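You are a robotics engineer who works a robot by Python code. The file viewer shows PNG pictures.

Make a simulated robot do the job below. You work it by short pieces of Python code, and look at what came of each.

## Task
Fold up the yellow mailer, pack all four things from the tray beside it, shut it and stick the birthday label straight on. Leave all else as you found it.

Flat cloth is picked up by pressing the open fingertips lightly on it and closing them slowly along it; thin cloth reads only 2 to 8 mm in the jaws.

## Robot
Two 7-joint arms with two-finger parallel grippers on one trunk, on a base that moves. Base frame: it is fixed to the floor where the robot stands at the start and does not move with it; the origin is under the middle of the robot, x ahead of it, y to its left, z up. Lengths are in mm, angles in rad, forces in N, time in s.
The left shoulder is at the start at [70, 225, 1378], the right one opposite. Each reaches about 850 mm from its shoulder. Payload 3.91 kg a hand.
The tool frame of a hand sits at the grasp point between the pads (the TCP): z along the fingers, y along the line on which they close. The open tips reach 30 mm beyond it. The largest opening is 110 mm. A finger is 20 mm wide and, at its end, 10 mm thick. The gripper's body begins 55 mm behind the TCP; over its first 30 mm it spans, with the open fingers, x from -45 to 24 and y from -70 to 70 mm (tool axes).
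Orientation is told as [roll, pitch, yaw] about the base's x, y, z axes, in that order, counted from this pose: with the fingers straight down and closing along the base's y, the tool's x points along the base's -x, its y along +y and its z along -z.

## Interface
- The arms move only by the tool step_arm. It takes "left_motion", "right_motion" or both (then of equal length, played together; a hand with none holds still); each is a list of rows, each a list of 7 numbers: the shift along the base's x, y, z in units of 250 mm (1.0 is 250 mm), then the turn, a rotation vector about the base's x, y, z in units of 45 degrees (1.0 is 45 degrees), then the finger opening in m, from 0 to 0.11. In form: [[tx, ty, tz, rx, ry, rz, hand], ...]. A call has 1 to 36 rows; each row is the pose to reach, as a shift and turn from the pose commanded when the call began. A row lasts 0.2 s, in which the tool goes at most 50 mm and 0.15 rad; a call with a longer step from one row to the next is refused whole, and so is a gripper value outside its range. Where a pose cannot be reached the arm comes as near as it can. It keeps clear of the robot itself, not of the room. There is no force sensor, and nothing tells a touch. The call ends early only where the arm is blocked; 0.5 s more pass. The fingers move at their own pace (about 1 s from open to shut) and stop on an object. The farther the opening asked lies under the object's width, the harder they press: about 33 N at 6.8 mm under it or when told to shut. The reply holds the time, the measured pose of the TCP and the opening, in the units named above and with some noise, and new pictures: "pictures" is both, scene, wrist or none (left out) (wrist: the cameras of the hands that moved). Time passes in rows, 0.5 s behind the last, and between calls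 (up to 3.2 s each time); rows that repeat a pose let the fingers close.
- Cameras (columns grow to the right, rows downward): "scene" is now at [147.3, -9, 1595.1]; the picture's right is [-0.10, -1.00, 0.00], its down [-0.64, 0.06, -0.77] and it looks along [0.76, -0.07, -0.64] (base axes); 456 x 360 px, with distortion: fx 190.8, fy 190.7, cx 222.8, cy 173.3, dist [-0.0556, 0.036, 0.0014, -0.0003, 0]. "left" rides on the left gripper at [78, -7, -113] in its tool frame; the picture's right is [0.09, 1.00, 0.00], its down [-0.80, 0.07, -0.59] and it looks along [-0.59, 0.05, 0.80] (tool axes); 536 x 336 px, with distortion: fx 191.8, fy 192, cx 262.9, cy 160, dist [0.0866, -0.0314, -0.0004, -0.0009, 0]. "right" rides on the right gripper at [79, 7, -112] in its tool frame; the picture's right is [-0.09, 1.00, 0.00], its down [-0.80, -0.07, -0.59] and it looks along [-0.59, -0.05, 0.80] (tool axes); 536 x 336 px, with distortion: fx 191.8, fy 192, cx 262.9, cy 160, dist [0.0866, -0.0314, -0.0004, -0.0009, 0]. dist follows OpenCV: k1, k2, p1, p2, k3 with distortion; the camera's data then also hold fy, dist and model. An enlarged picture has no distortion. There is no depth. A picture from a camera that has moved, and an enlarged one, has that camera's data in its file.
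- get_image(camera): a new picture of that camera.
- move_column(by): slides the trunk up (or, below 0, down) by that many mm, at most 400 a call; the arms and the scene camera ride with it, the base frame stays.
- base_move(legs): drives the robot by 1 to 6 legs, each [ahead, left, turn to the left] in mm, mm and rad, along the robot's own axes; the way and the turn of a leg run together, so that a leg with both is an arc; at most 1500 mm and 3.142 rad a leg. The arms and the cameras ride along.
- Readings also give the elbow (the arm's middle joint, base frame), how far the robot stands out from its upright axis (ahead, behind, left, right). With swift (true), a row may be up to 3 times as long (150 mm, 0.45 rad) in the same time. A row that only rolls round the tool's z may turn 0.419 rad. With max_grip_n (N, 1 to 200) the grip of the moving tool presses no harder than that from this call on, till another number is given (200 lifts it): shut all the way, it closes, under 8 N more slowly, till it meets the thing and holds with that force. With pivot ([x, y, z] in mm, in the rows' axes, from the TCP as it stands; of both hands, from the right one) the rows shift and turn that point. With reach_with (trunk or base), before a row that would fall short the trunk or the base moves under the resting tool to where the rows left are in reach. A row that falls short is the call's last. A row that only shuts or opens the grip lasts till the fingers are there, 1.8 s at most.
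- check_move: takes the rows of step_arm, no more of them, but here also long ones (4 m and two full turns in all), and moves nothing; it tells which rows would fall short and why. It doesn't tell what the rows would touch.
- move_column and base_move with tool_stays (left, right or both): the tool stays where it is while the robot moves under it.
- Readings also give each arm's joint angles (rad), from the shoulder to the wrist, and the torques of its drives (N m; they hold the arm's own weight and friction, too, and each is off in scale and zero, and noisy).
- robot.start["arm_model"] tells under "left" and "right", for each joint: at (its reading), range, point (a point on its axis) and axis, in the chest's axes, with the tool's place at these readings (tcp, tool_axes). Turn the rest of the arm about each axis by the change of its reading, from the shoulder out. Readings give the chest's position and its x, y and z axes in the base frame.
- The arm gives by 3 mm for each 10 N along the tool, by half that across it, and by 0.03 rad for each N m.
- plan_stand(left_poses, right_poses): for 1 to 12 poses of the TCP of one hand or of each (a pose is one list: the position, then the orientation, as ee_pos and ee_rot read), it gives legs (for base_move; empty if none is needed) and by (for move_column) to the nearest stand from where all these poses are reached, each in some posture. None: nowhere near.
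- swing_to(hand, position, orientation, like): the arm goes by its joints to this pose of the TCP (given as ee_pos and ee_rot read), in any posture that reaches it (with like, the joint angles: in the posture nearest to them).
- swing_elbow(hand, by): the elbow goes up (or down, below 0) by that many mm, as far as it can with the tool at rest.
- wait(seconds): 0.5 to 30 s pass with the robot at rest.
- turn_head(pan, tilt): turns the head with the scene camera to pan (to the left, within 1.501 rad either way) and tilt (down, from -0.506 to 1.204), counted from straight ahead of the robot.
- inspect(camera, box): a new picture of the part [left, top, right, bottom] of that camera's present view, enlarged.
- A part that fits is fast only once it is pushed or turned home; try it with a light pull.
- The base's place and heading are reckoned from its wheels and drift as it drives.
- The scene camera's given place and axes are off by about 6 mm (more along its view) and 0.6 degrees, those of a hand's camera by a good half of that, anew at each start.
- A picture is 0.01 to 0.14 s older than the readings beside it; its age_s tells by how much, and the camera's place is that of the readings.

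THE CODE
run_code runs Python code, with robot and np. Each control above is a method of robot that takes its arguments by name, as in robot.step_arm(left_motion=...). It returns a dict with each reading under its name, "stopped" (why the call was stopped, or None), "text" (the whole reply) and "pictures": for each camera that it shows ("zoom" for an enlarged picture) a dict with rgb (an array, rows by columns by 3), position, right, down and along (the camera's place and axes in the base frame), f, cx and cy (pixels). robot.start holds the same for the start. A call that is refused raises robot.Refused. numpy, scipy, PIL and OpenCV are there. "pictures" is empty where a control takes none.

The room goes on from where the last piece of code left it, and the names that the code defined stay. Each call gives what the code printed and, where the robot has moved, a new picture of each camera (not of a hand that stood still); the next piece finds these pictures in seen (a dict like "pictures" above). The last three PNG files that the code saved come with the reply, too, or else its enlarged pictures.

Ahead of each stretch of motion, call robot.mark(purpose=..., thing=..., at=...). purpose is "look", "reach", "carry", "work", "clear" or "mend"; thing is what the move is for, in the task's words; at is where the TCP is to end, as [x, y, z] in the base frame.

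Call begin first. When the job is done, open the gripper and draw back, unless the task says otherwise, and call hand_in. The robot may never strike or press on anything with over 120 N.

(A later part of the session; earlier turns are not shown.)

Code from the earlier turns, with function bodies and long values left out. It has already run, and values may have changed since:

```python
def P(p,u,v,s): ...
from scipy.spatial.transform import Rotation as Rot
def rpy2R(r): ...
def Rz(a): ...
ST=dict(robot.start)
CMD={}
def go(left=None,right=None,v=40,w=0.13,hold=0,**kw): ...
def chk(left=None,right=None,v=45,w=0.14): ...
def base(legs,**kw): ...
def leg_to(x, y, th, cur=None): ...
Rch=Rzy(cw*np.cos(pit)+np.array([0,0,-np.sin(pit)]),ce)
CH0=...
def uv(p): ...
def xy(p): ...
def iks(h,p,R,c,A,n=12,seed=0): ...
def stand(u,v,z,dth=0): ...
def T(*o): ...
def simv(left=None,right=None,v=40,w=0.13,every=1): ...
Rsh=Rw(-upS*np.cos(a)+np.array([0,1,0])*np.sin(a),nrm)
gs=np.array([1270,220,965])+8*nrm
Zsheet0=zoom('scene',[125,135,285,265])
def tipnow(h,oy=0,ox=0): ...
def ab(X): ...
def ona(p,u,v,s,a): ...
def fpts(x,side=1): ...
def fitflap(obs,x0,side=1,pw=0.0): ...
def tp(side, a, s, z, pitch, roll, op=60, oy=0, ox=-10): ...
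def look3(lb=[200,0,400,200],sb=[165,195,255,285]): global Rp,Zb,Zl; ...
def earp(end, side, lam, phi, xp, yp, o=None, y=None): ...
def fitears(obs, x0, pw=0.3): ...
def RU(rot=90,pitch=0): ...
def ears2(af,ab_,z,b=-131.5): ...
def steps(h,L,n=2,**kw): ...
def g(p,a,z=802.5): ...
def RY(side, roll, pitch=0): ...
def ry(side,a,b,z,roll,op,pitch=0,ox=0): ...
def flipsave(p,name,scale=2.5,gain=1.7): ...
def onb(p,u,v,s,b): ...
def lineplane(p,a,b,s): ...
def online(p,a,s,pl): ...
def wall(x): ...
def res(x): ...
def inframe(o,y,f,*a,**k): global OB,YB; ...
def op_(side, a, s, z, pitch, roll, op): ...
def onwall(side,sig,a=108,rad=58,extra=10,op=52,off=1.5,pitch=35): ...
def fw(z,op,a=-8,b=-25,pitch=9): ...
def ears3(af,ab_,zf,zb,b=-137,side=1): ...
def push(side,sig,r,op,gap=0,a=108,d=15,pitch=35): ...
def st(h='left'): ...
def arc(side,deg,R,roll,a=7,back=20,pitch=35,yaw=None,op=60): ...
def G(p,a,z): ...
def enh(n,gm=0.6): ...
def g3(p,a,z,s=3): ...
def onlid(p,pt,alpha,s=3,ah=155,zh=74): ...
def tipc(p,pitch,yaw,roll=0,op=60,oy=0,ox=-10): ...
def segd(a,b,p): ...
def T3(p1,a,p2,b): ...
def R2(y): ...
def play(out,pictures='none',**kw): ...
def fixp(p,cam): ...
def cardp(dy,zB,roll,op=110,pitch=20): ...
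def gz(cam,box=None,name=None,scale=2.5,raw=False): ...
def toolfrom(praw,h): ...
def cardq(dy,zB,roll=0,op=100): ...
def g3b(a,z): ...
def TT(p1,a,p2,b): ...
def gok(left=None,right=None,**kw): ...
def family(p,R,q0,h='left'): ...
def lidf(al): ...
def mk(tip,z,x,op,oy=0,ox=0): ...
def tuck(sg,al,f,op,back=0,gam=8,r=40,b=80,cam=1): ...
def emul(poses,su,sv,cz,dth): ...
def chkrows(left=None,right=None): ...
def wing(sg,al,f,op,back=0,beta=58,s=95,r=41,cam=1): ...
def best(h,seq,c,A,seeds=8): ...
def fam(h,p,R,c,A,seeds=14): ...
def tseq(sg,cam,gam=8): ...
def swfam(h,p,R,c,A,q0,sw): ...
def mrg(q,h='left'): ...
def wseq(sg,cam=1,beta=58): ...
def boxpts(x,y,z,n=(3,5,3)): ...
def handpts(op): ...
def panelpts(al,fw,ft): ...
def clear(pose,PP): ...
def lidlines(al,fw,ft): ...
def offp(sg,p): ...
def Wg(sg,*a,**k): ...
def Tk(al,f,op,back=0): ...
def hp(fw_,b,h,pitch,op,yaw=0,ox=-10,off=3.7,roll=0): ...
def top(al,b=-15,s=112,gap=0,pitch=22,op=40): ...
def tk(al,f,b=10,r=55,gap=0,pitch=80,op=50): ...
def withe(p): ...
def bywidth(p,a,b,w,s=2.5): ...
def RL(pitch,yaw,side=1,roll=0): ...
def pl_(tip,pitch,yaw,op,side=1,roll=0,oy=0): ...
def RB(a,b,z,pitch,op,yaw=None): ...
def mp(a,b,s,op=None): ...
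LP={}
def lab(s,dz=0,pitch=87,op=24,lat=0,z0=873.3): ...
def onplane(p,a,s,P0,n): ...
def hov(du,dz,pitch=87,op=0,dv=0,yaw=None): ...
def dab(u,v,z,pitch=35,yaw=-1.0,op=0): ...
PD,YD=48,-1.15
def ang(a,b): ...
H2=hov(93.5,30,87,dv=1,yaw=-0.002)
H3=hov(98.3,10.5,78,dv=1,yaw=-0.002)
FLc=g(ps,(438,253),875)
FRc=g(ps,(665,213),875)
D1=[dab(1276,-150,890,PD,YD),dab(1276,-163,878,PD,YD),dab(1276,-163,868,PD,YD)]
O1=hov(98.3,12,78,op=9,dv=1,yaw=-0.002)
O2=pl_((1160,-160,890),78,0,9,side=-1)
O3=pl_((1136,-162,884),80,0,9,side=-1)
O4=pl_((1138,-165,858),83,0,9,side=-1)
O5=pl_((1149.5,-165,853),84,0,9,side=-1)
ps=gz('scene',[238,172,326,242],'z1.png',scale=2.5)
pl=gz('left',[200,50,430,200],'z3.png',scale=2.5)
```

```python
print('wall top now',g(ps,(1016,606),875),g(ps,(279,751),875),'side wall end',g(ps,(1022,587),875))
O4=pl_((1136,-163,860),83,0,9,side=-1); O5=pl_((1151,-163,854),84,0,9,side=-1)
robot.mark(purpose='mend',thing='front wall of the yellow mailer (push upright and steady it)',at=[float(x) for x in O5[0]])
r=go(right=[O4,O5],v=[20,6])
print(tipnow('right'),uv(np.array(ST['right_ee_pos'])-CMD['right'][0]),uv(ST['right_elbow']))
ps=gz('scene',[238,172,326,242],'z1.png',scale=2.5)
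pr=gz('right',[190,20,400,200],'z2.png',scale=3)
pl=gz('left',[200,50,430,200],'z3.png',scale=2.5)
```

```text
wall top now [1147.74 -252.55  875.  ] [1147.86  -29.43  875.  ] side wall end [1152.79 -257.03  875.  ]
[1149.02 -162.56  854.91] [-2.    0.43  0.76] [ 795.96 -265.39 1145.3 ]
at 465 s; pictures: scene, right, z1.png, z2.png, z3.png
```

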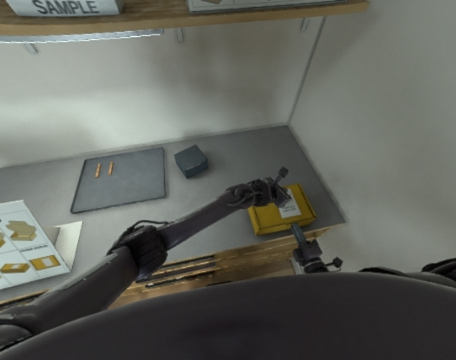

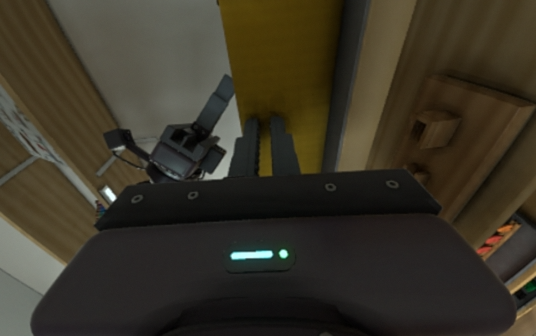

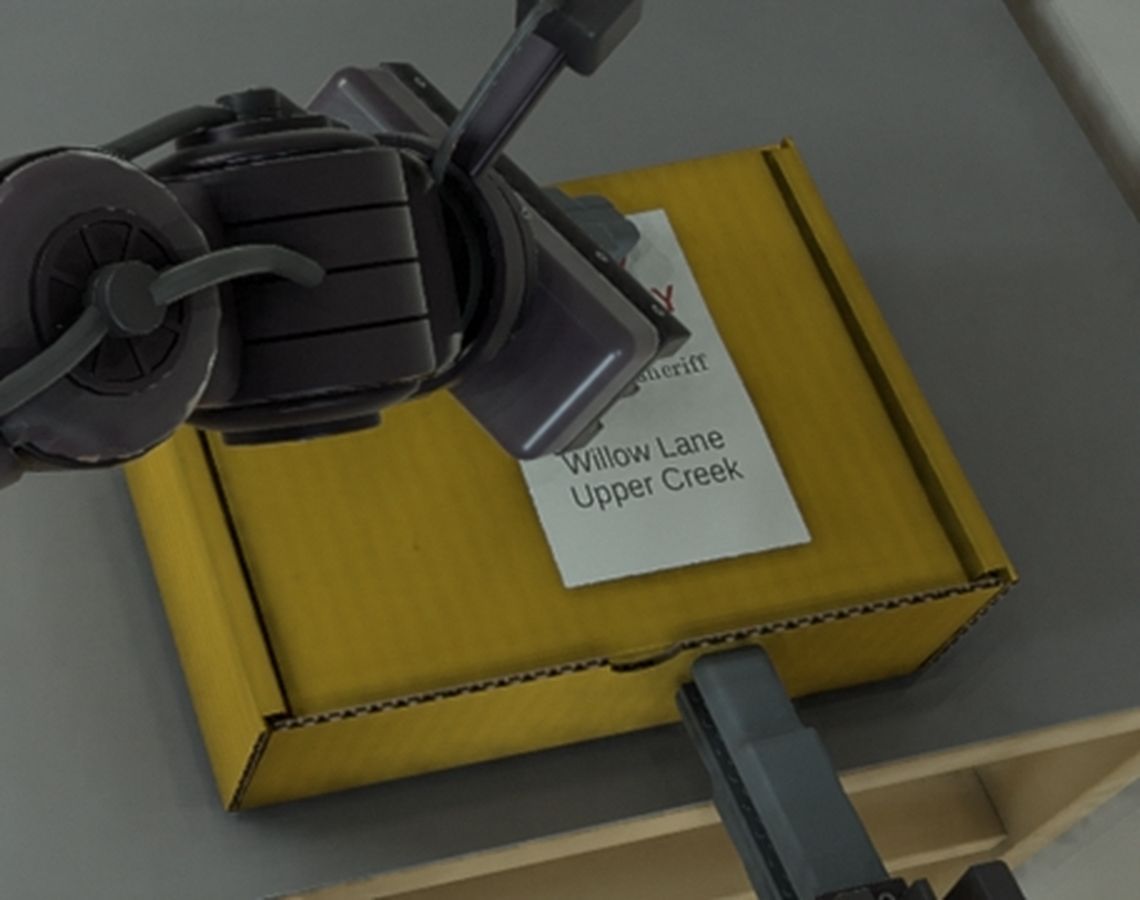

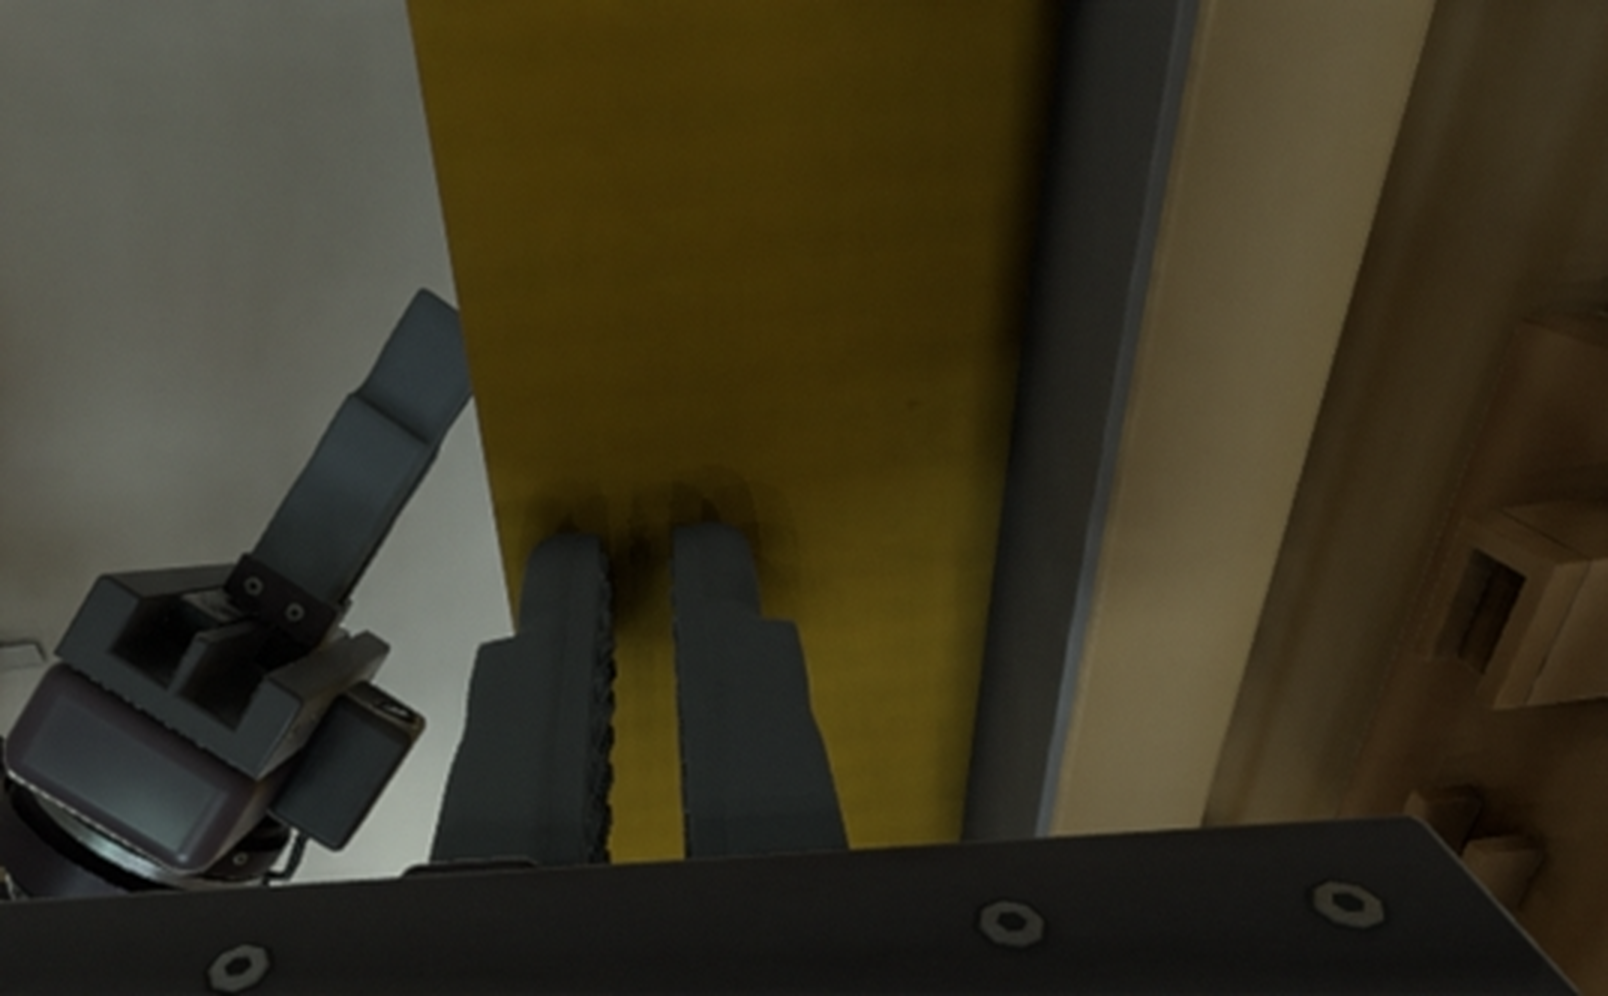

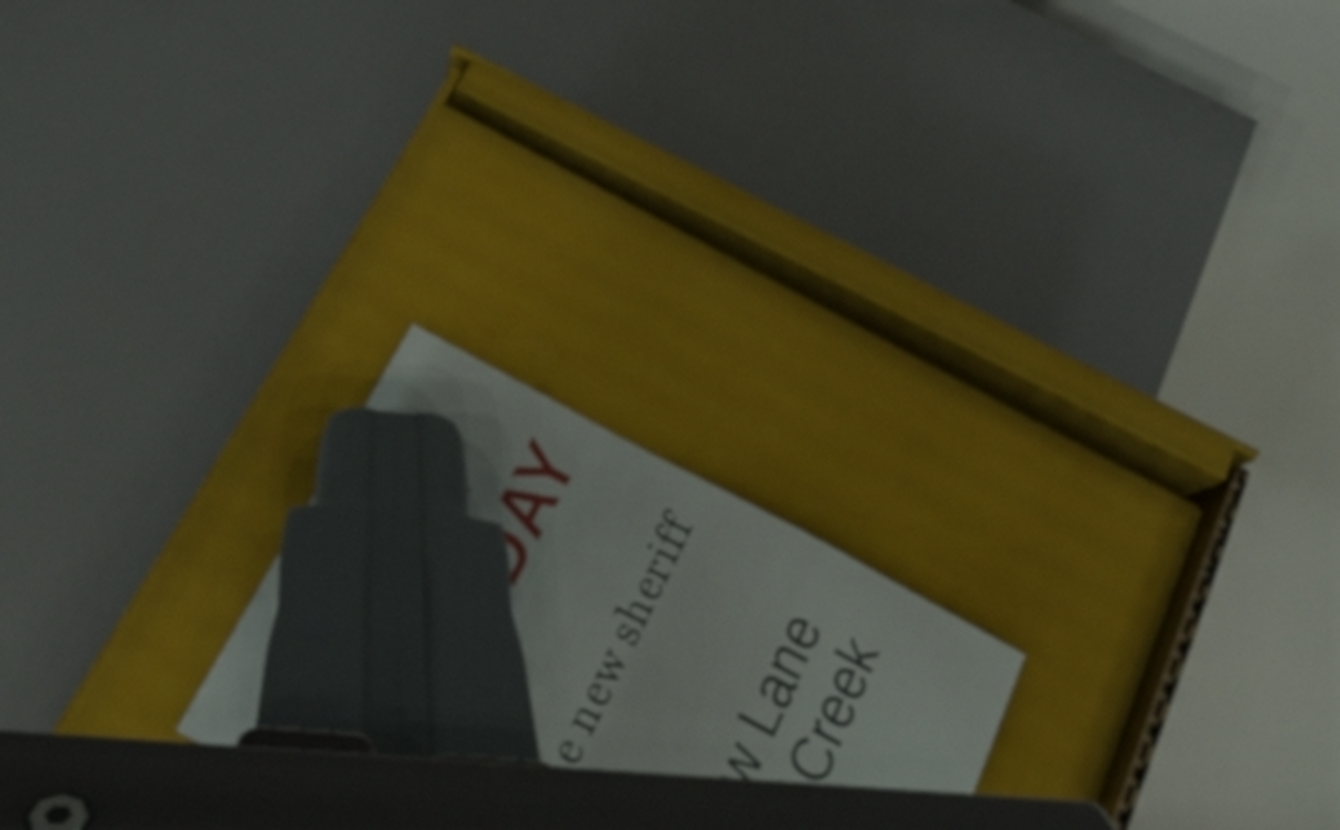

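```python
zl=lambda u: 875.3-(1278-u)*0.033
S_=[dab(1281,-162,877.5,PD,YD),dab(1286,-162,877.5,PD,YD),dab(1286,-162,zl(1286)-5,PD,YD),dab(1215,-162,zl(1215)-5,PD,YD)]
S2=[dab(1186,-162,zl(1186)-5,PD,YD)]
print(chk(left=S_+S2)['text'])
robot.mark(purpose='work',thing='birthday label (smooth it down)',at=[float(x) for x in S_[-1][0]])
r=gok(left=S_,v=[11,8,4,8])
print(tipnow('left',0,-10),uv(np.array(ST['left_ee_pos'])-CMD['left'][0]),ST['left_joint torques'])
print(tipnow('right'),uv(np.array(ST['right_ee_pos'])-CMD['right'][0]))
ps=gz('scene',[238,172,326,242],'z1.png',scale=2.5)
pr=gz('right',[100,20,400,260],'z2.png',scale=3)
pl=gz('left',[150,30,420,200],'z3.png',scale=2.5)
```

```text
6 rows: every row is in reach
every row is in reach
13 rows: every row is in reach
[1217.77 -164.02  874.09] [ 2.61 -1.72  5.67] [6.85, -5.66, 3.99, 5.5, -0.01, -0.8, 0.12]
[1152.4  -161.53  854.01] [1.42 1.46 0.16]
at 468 s; pictures: scene, left, z1.png, z2.png, z3.png
```

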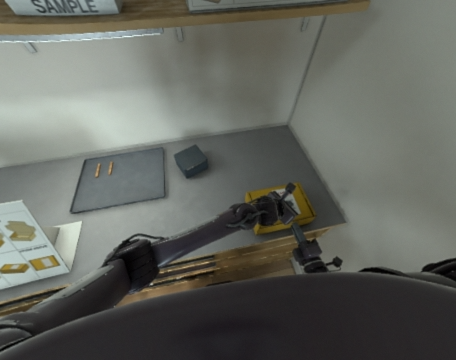

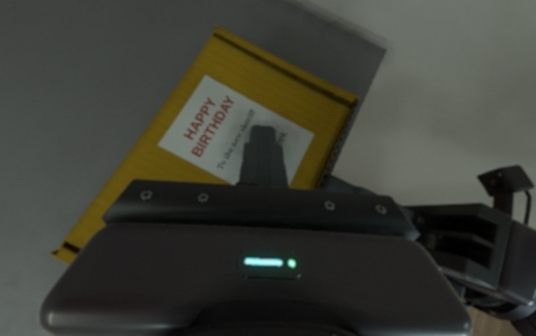

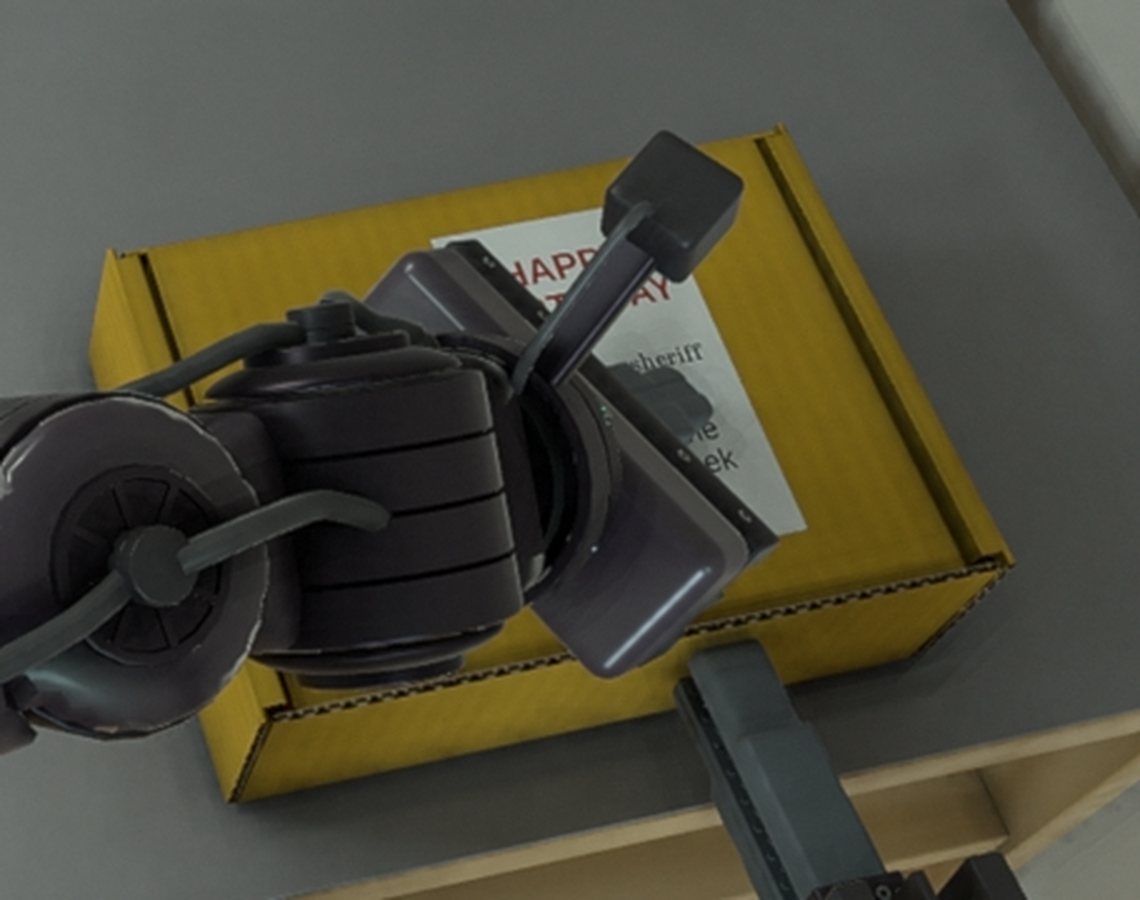

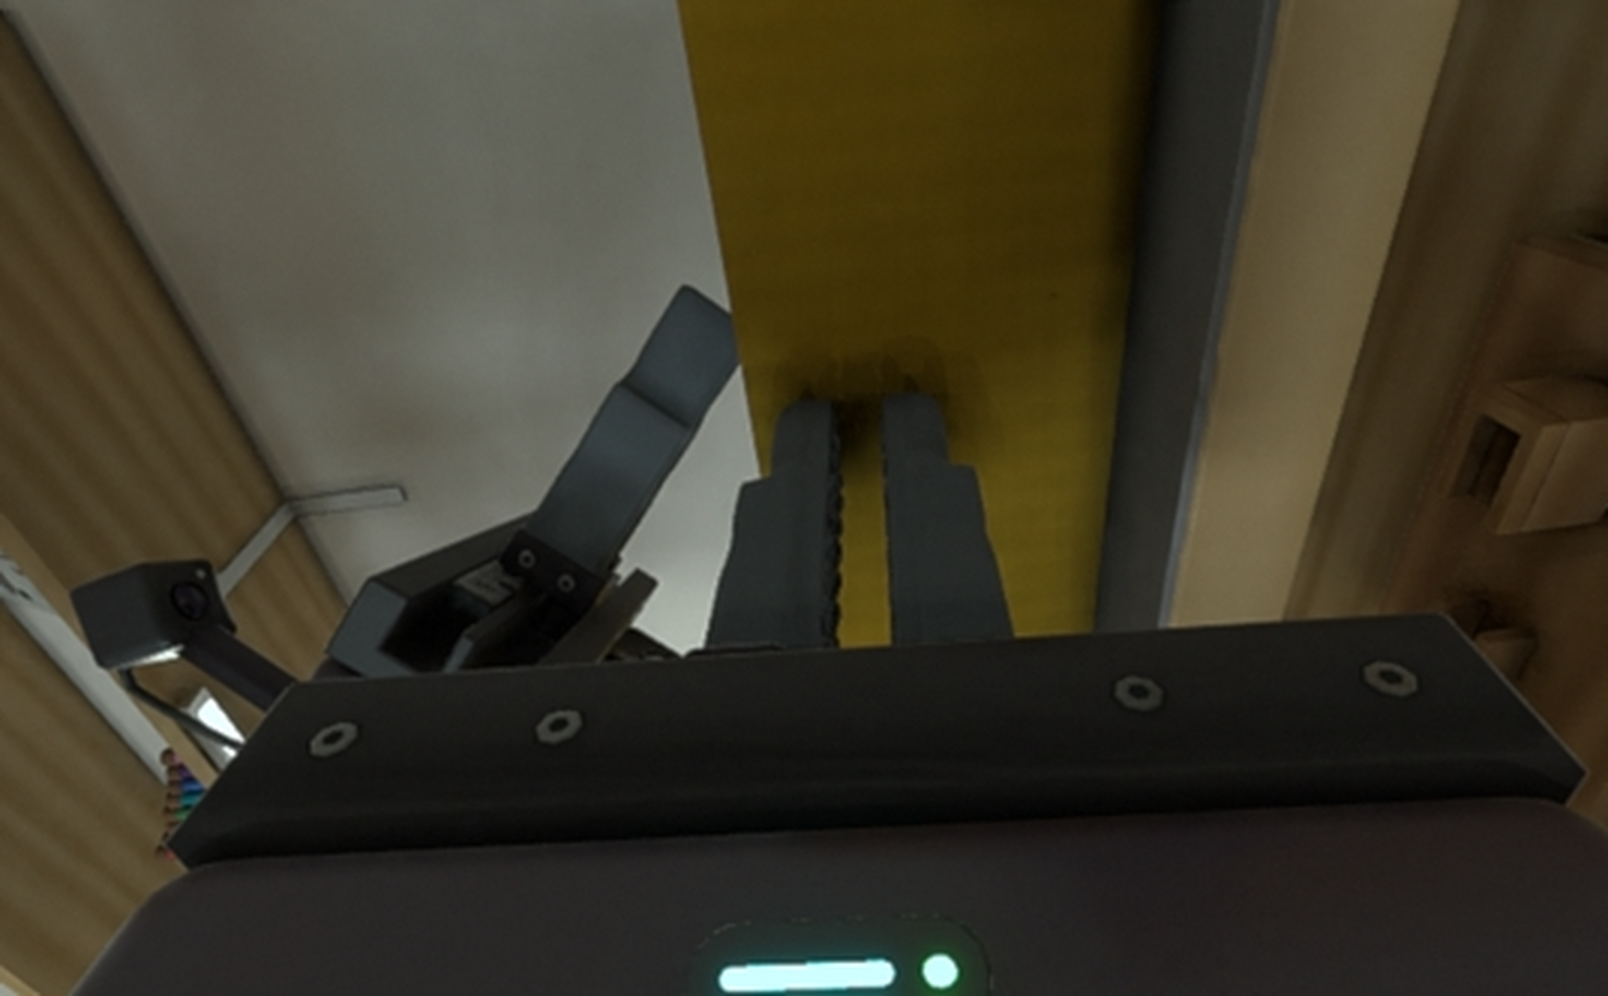

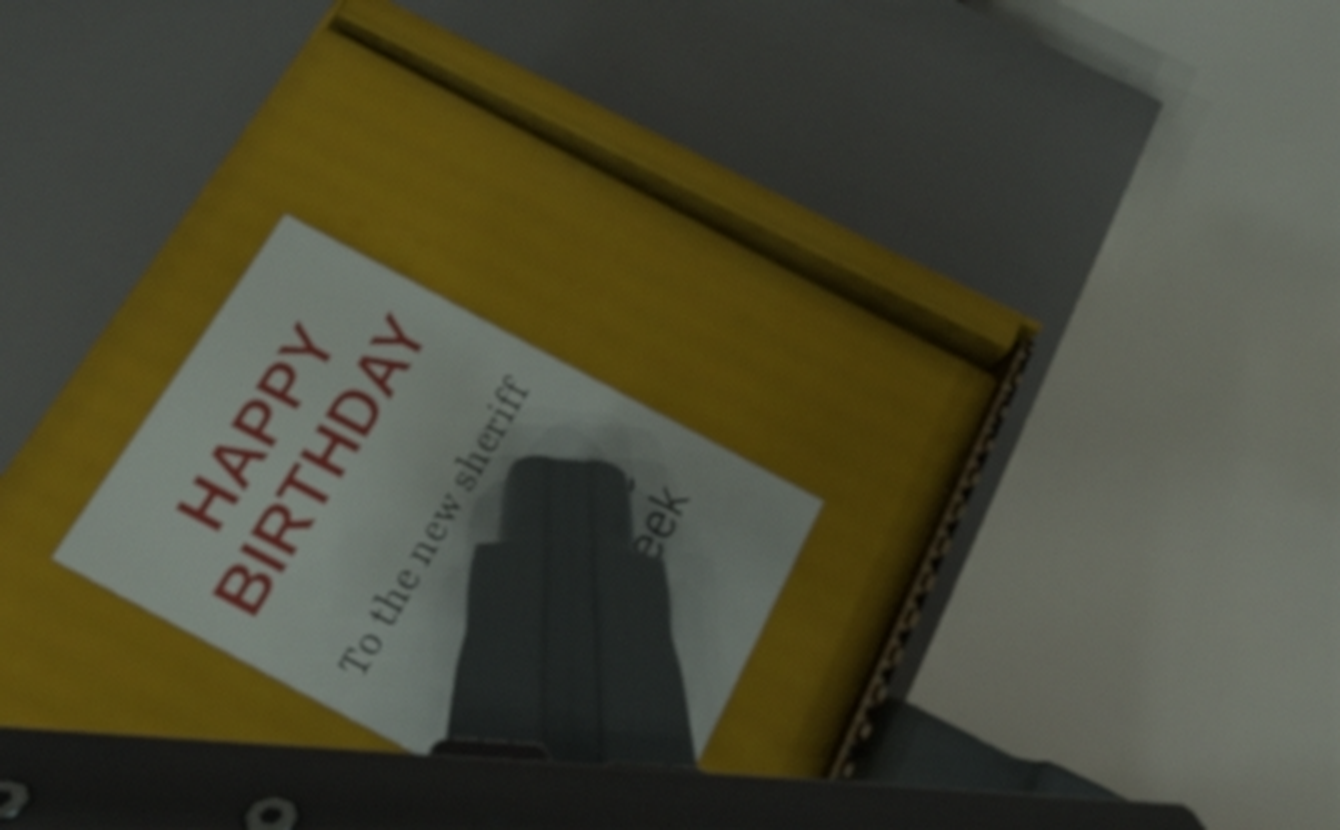

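```python
S2=[dab(1187,-162,zl(1187)-5,PD,YD)]
robot.mark(purpose='work',thing='birthday label (smooth it down)',at=[float(x) for x in S2[-1][0]])
r=gok(left=S2,v=8)
print(tipnow('left',0,-10),uv(np.array(ST['left_ee_pos'])-CMD['left'][0]))
pl=gz('left',[150,30,420,200],'z3.png',scale=2.5)
print('Rsh',np.round(np.stack([uv(Rsh[:,i]) for i in range(3)],1),3),'gs',gs)
Zsn=gz('scene',[0,190,110,295],'z1.png',scale=2.5)
print(uv(Zsheet0['position']),uv(Zsn['position']))
```

```text
4 rows: every row is in reach
[1189.23 -163.79  872.87] [ 2.07 -1.53  5.4 ]
Rsh [[-0.46 -0.88 -0.1 ]
 [-0.22 -0.    0.98]
 [-0.86  0.48 -0.19]] gs [1262.96  220.    968.8 ]
[ 960.25  394.06 1579.9 ] [ 951.55  141.7  1545.6 ]
at 470 s; pictures: scene, left, z3.png, z1.png
```

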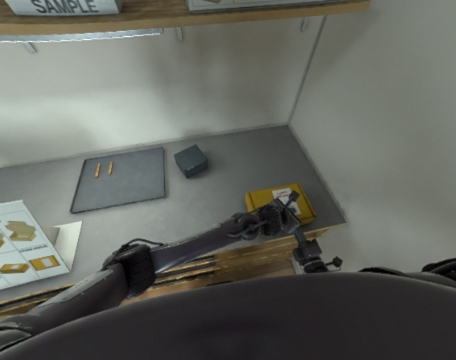

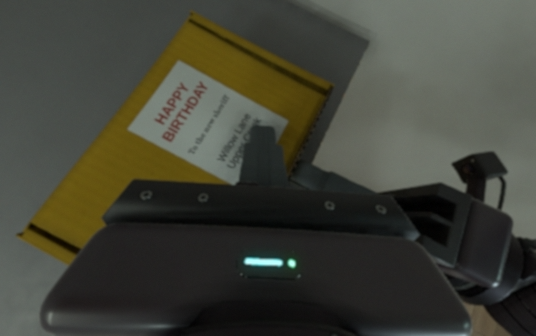

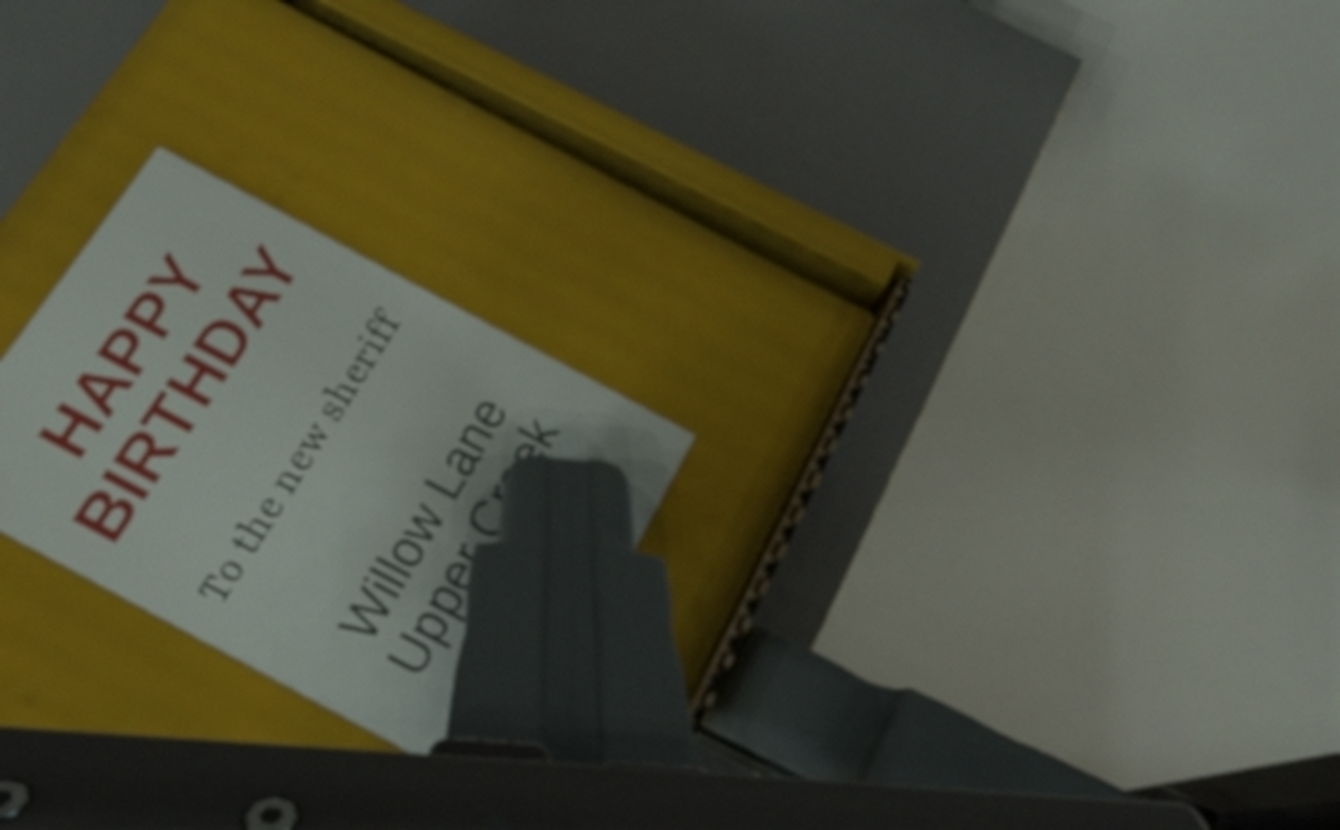

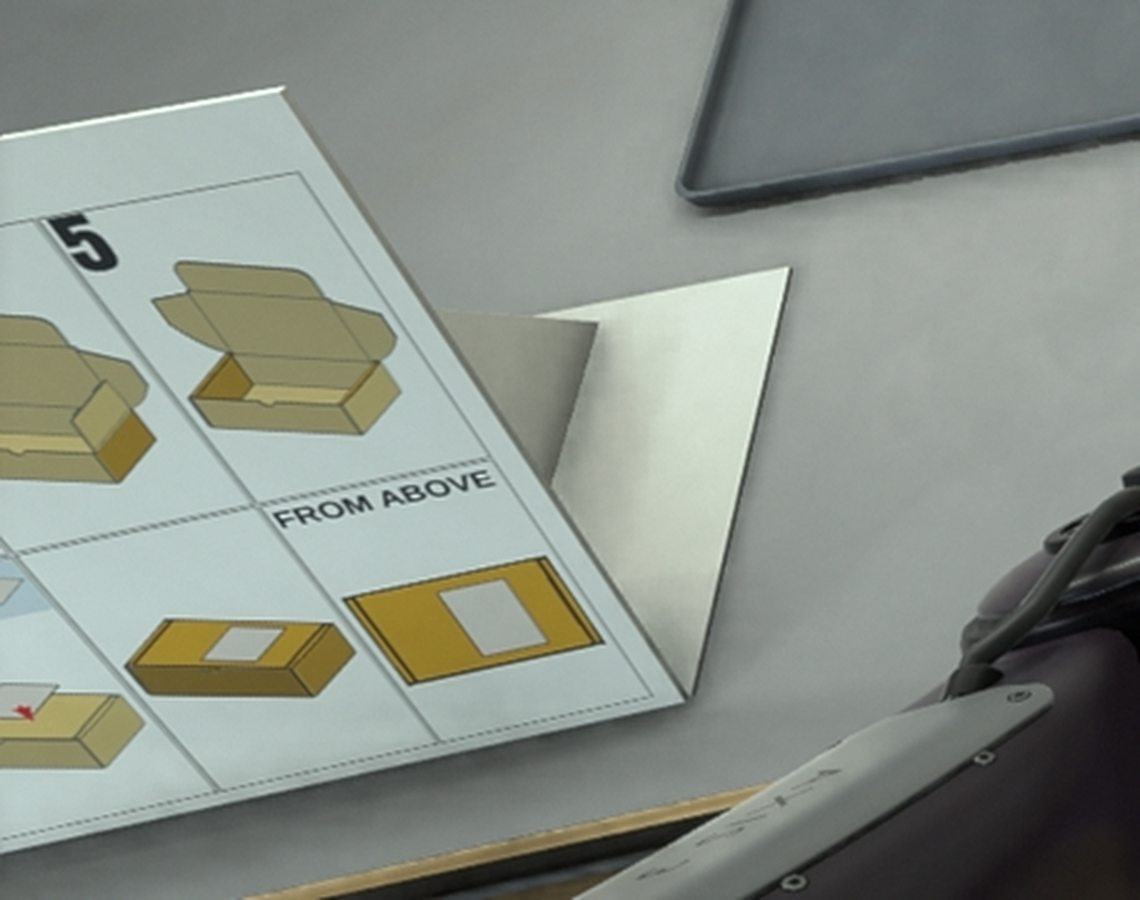

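```python
print('sheet now: BR',g(Zsn,(685,703),801),'foot back R',g(Zsn,(791,267),803),'TR',g(Zsn,(284,88),1060))
print('sheet orig: BR',g3(Zsheet0,(1150,855),801),'BL',g3(Zsheet0,(277,982),801),'TR',g3(Zsheet0,(1159,289),1060),'TL',g3(Zsheet0,(101,409),1060))
print('dispenser orig pic: label FL,FR,NR',[g3(Zsheet0,c,874)[:2].round(1) for c in [(978,157),(1086,112),(1202,240)]],'now',LP['FL'],LP['FR'],LP['NR'])
print('Rch',np.round(Rch,3),'CH0',CH0)
Rsh2=Rsh@Rz(np.pi)
c,A=stand(825,403,1349,-0.04)
for nm,Rr in (('down',Rsh),('up',Rsh2)):
    for vv in (560,665,220):
        sols=iks('right',xy([1259,vv,969]),Rr,c,A,n=2)
        print(nm,vv,[(np.round(q,2).tolist(),uv(pts[3]).round(0).tolist()) for q,pts in sols[:2]])
print(ST['right_joint angles'],ST['left_joint angles'])
```

```text
sheet now: BR [1154.54  656.54  801.  ] foot back R [1346.44  656.54  803.  ] TR [1310.23  662.78 1060.  ]
sheet orig: BR [1167.66  209.35  801.  ] BL [1162.5   631.51  801.  ] TR [1324.46  210.41 1060.  ] TL [1320.08  637.59 1060.  ]
dispenser orig pic: label FL,FR,NR [array([1564.8,  228.1]), array([1592.4,  155.7]), array([1485.9,  111.4])] now [1556.49  227.51  874.69] [1588.2   157.21  873.62] [1480.95  112.36  873.41]
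Rch [[-0.35  0.33  0.88]
 [ 0.12  0.94 -0.31]
 [-0.93 -0.   -0.38]] CH0 {'base': [44.6, 89.0, -0.16], 'L': array([614.9, 134.3, 323.6]), 'R': array([ 480.1, -260.5,  324.9]), 'chest': [46.1, 91.1, 879.6]}
down 560 [([0.88, 0.29, -1.58, 1.24, -0.29, 0.58, 1.21], [1110.0, 101.0, 1164.0]), ([0.61, 0.17, -1.02, 1.14, -0.86, 0.39, 0.75], [1065.0, 133.0, 1112.0])]
down 665 [([0.86, -0.04, -1.54, 0.94, -0.32, 0.55, 1.18], [1115.0, 200.0, 1156.0]), ([0.71, -0.12, -1.15, 0.84, -0.72, 0.41, 0.78], [1088.0, 220.0, 1132.0])]
down 220 [([1.03, 0.95, -1.75, 1.34, -0.35, 1.16, 1.05], [1037.0, -64.0, 1249.0]), ([0.83, 0.9, -1.37, 1.24, -0.89, 1.09, 0.66], [1031.0, -52.0, 1217.0])]
up 560 [([0.47, 0.01, -0.62, 1.03, -1.17, 0.12, -2.67], [1037.0, 179.0, 1090.0]), ([1.27, 0.08, -2.43, 1.18, 0.71, 0.47, -1.15], [1168.0, 153.0, 1248.0])]
up 665 [([0.59, -0.26, -0.69, 0.69, -1.03, 0.12, -2.76], [1064.0, 257.0, 1121.0]), ([1.17, -0.21, -2.42, 0.86, 0.68, 0.43, -1.0], [1151.0, 241.0, 1223.0])]
up 220 [([1.3, 0.75, -2.54, 1.22, 0.99, 1.06, -1.14], [1092.0, -29.0, 1274.0]), ([0.65, 0.74, -0.9, 1.05, -1.44, 0.85, -2.86], [1030.0, -20.0, 1173.0])]
[-0.436, 0.81, -0.965, 1.487, 1.203, 0.286, -0.665] [0.527, -0.093, -1.421, 1.25, -0.161, -0.607, -2.484]
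at 470 s; pictures: none, as the robot has not moved
```

```python
GS=np.array([1256.,670,969])
shiftv=241.
pre=(xy(GS+[8,-75-shiftv,14]),Rsh2,0.05)
Rb=pl_((1125,-160,862),84,0,9,side=-1)
Ru=pl_((1130,-125,945),82,0.25,20,side=-1)
Rm=mp(Ru,pre,0.5); Rm=(xy([1215,110,985]),Rm[1],0.04)
La=dab(1187,-150,900,PD,YD)
Lb=dab(1190,-30,975,55,-1.0)
Lc=dab(1175,260,1030,70,-0.5)
LTr=tipc((1150,470,1035),78,-0.1,op=60,ox=0)
_=simv(right=[Rb,Ru,Rm,pre],left=[La,Lb,Lc,LTr],every=3,v=45,w=0.145)
r=chk(right=[Rb,Ru,Rm,pre],left=[La,Lb,Lc,LTr])
```

```text
l 0 [1180.63 -135.76  927.51] [0.53, -0.04, -1.37, 1.37, -0.24, -0.69, -2.45] 0.0 0.000 elb [1053.5   342.87 1094.26] w [1123.03   -6.92 1054.68]
l 3 [1180.02  -44.55  982.18] [0.49, 0.29, -1.35, 1.82, -0.12, -0.79, -2.44] 0.0 0.000 elb [1042.96  441.57 1092.33] w [1102.54   86.43 1095.9 ]
l 6 [1172.23   67.57 1014.47] [0.39, 0.65, -1.43, 2.17, 0.3, -0.76, -2.62] 0.0 0.000 elb [1004.48  542.94 1118.74] w [1064.45  190.21 1111.64]
l 9 [1160.85  190.15 1035.58] [0.21, 1.02, -1.48, 2.39, 0.73, -0.51, -2.78] 0.0 0.000 elb [ 947.55  623.99 1178.47] w [1021.61  293.16 1113.7 ]
l 12 [1148.62  300.6  1048.45] [0.06, 1.32, -1.54, 2.46, 1.02, -0.22, -2.7] 0.0 0.000 elb [ 917.22  666.56 1255.97] w [ 986.14  377.51 1109.96]
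l 15 [1134.71  386.76 1044.85] [-0.03, 1.45, -1.6, 2.4, 1.27, -0.05, -2.56] 0.0 0.000 elb [ 908.42  676.68 1294.04] w [ 958.2   435.59 1095.45]
l 18 [1120.8   472.93 1041.24] [-0.95, 1.49, -0.75, 2.29, 1.44, 0.03, -2.35] 0.0 0.000 elb [ 889.42  679.97 1316.01] w [ 935.91  491.54 1080.8 ]
r 0 [1095.16 -160.    865.14] [-0.49, 0.83, -0.98, 1.53, 1.25, 0.3, -0.67] 0.0 0.000 elb [ 781.14 -275.13 1153.3 ] w [ 906.22 -160.02  885.11]
r 3 [1099.7  -139.26  928.17] [-0.52, 1.11, -1.02, 1.83, 1.18, 0.28, -0.75] 0.0 0.000 elb [ 803.91 -326.56 1213.85] w [ 914.64 -174.38  953.09]
r 6 [1133.73  -63.11  959.41] [-0.37, 1.14, -1.06, 1.93, 0.96, 0.38, -1.01] 0.0 0.000 elb [ 826.62 -330.94 1211.5 ] w [ 962.47 -144.87  969.04]
r 9 [1182.49   40.76  974.76] [-0.06, 1.02, -1.14, 1.9, 0.58, 0.43, -1.34] 0.0 0.000 elb [ 868.17 -313.4  1174.3 ] w [1044.35  -89.62  969.67]
r 12 [1222.    144.86  984.71] [0.29, 0.83, -1.26, 1.77, 0.21, 0.44, -1.58] 0.0 0.000 elb [ 940.25 -278.87 1142.31] w [1131.99  -22.41  979.61]
r 15 [1243.    249.43  983.86] [0.62, 0.56, -1.41, 1.55, -0.07, 0.46, -1.76] 0.0 0.000 elb [1030.55 -216.85 1134.86] w [1208.54   62.81  993.47]
r 18 [1264.  354.  983.] [0.92, 0.18, -1.59, 1.16, -0.27, 0.57, -1.88] 0.0 0.000 elb [1116.32 -111.31 1168.09] w [1283.76  168.61 1019.72]
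19 rows: every row is in reach
at 470 s; pictures: scene
```

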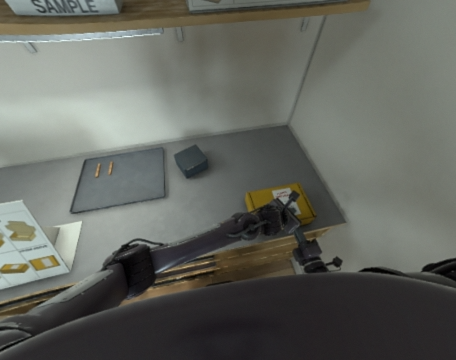

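```python
Rb=pl_((1127,-152,866),84,0.02,9,side=-1)
Ru=pl_((1128,-85,940),82,0.3,20,side=-1)
Rm=mp(Ru,pre,0.5); Rm=(xy([1205,120,990]),Rm[1],0.04)
Lb=dab(1195,-5,980,56,-0.95)
Lc=dab(1185,280,1020,70,-0.5)
LTr=tipc((1162,465,1025),77,-0.1,op=60,ox=0)
robot.mark(purpose='clear',thing='labelled yellow mailer (hands off, on toward the instruction sheet)',at=[float(x) for x in pre[0]])
r=gok(right=[Rb,Ru,Rm,pre],left=[La,Lb,Lc,LTr],v=[18,42,46,46],w=0.145)
print(uv(ST['right_elbow']),uv(ST['left_elbow']),ST['left_joint angles'],ST['right_joint angles'])
ps=gz('scene',[238,172,326,242],'z1.png',scale=2.5)
```

```text
20 rows: every row is in reach
[1116.43 -114.82 1165.8 ] [ 910.14  680.6  1305.4 ] [-0.099, 1.491, -1.604, 2.271, 1.463, -0.023, -2.361] [0.897, 0.19, -1.553, 1.194, -0.304, 0.541, -1.911]
at 474 s; pictures: scene, right, left, z1.png
```

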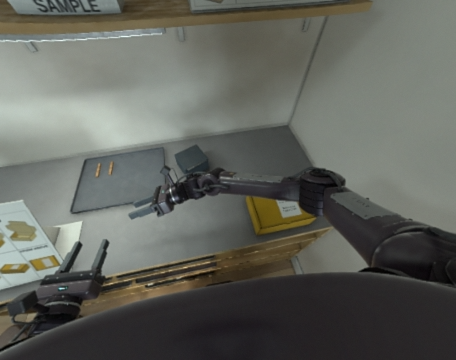

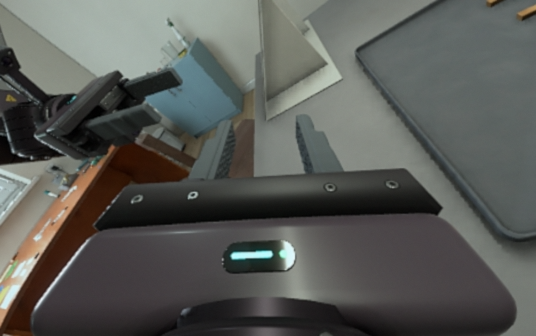

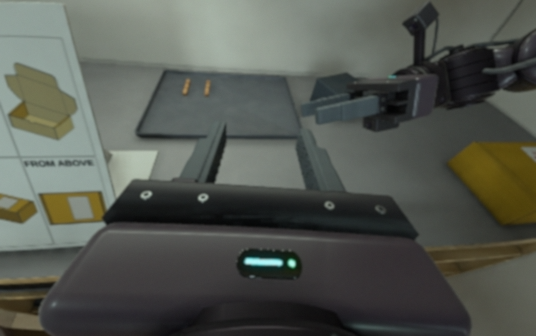

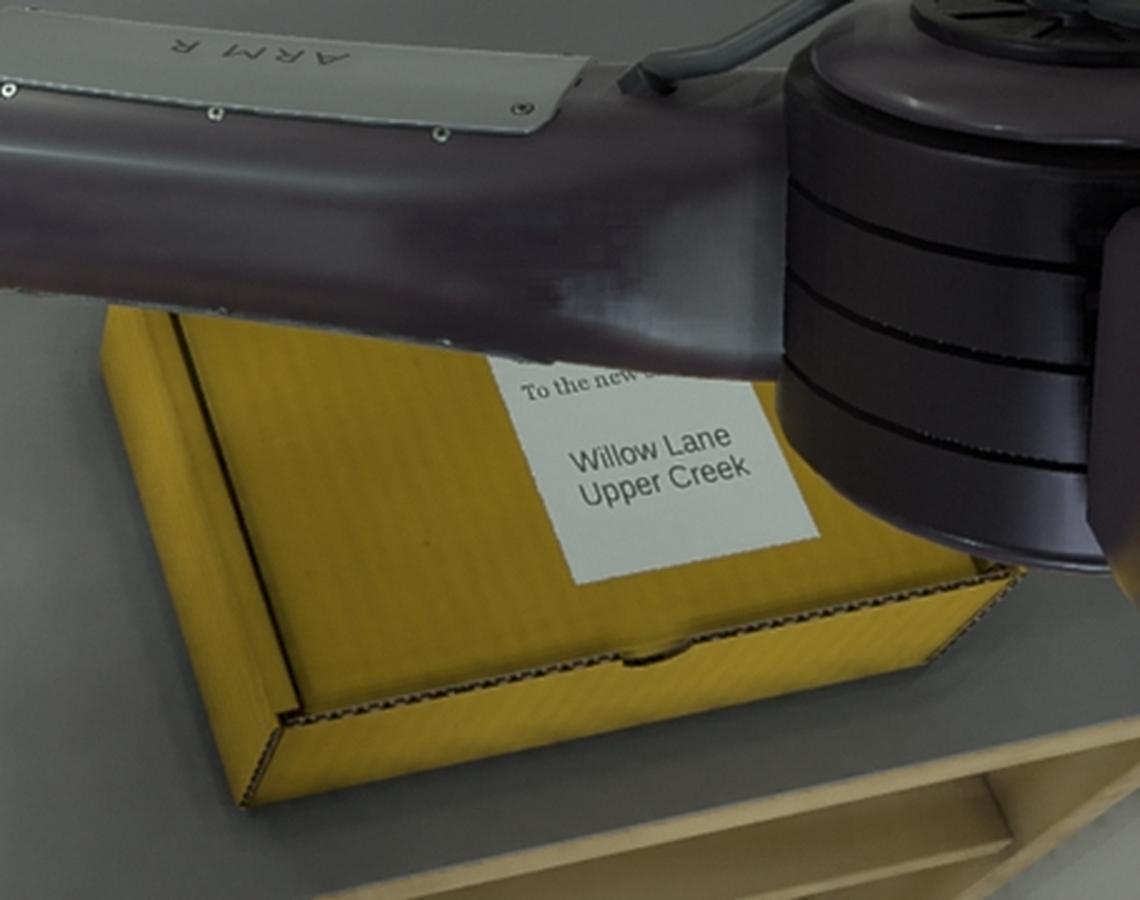

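```python
robot.mark(purpose='reach',thing='instruction sheet (to put it back)',at=[float(x) for x in xy(GS)])
tg=xy([820,400,0]); lg=leg_to(tg[0],tg[1],-0.139); print(lg)
r=base([lg]); print(r['stopped'], uv([*ST['robot x, y, heading'][:2],0]), ST['robot x, y, heading'])
print(uv(ST['right_ee_pos']))
Sn=gz('scene')
pb=gz('scene',[295,165,385,236],'z1.png',scale=2.5)
pr=gz('right',[130,0,400,170],'z2.png',scale=2.5)
ps=gz('scene',[30,130,290,300],'z3.png',scale=3)
```

```text
[-15.646928827402117, 237.03171296256778, 0.0]
None [816.67 396.55   0.  ] [850.6, 317.3, -0.136]
[1260.58  596.77  982.2 ]
at 477 s; pictures: scene, right, left, z1.png, z2.png, z3.png
```

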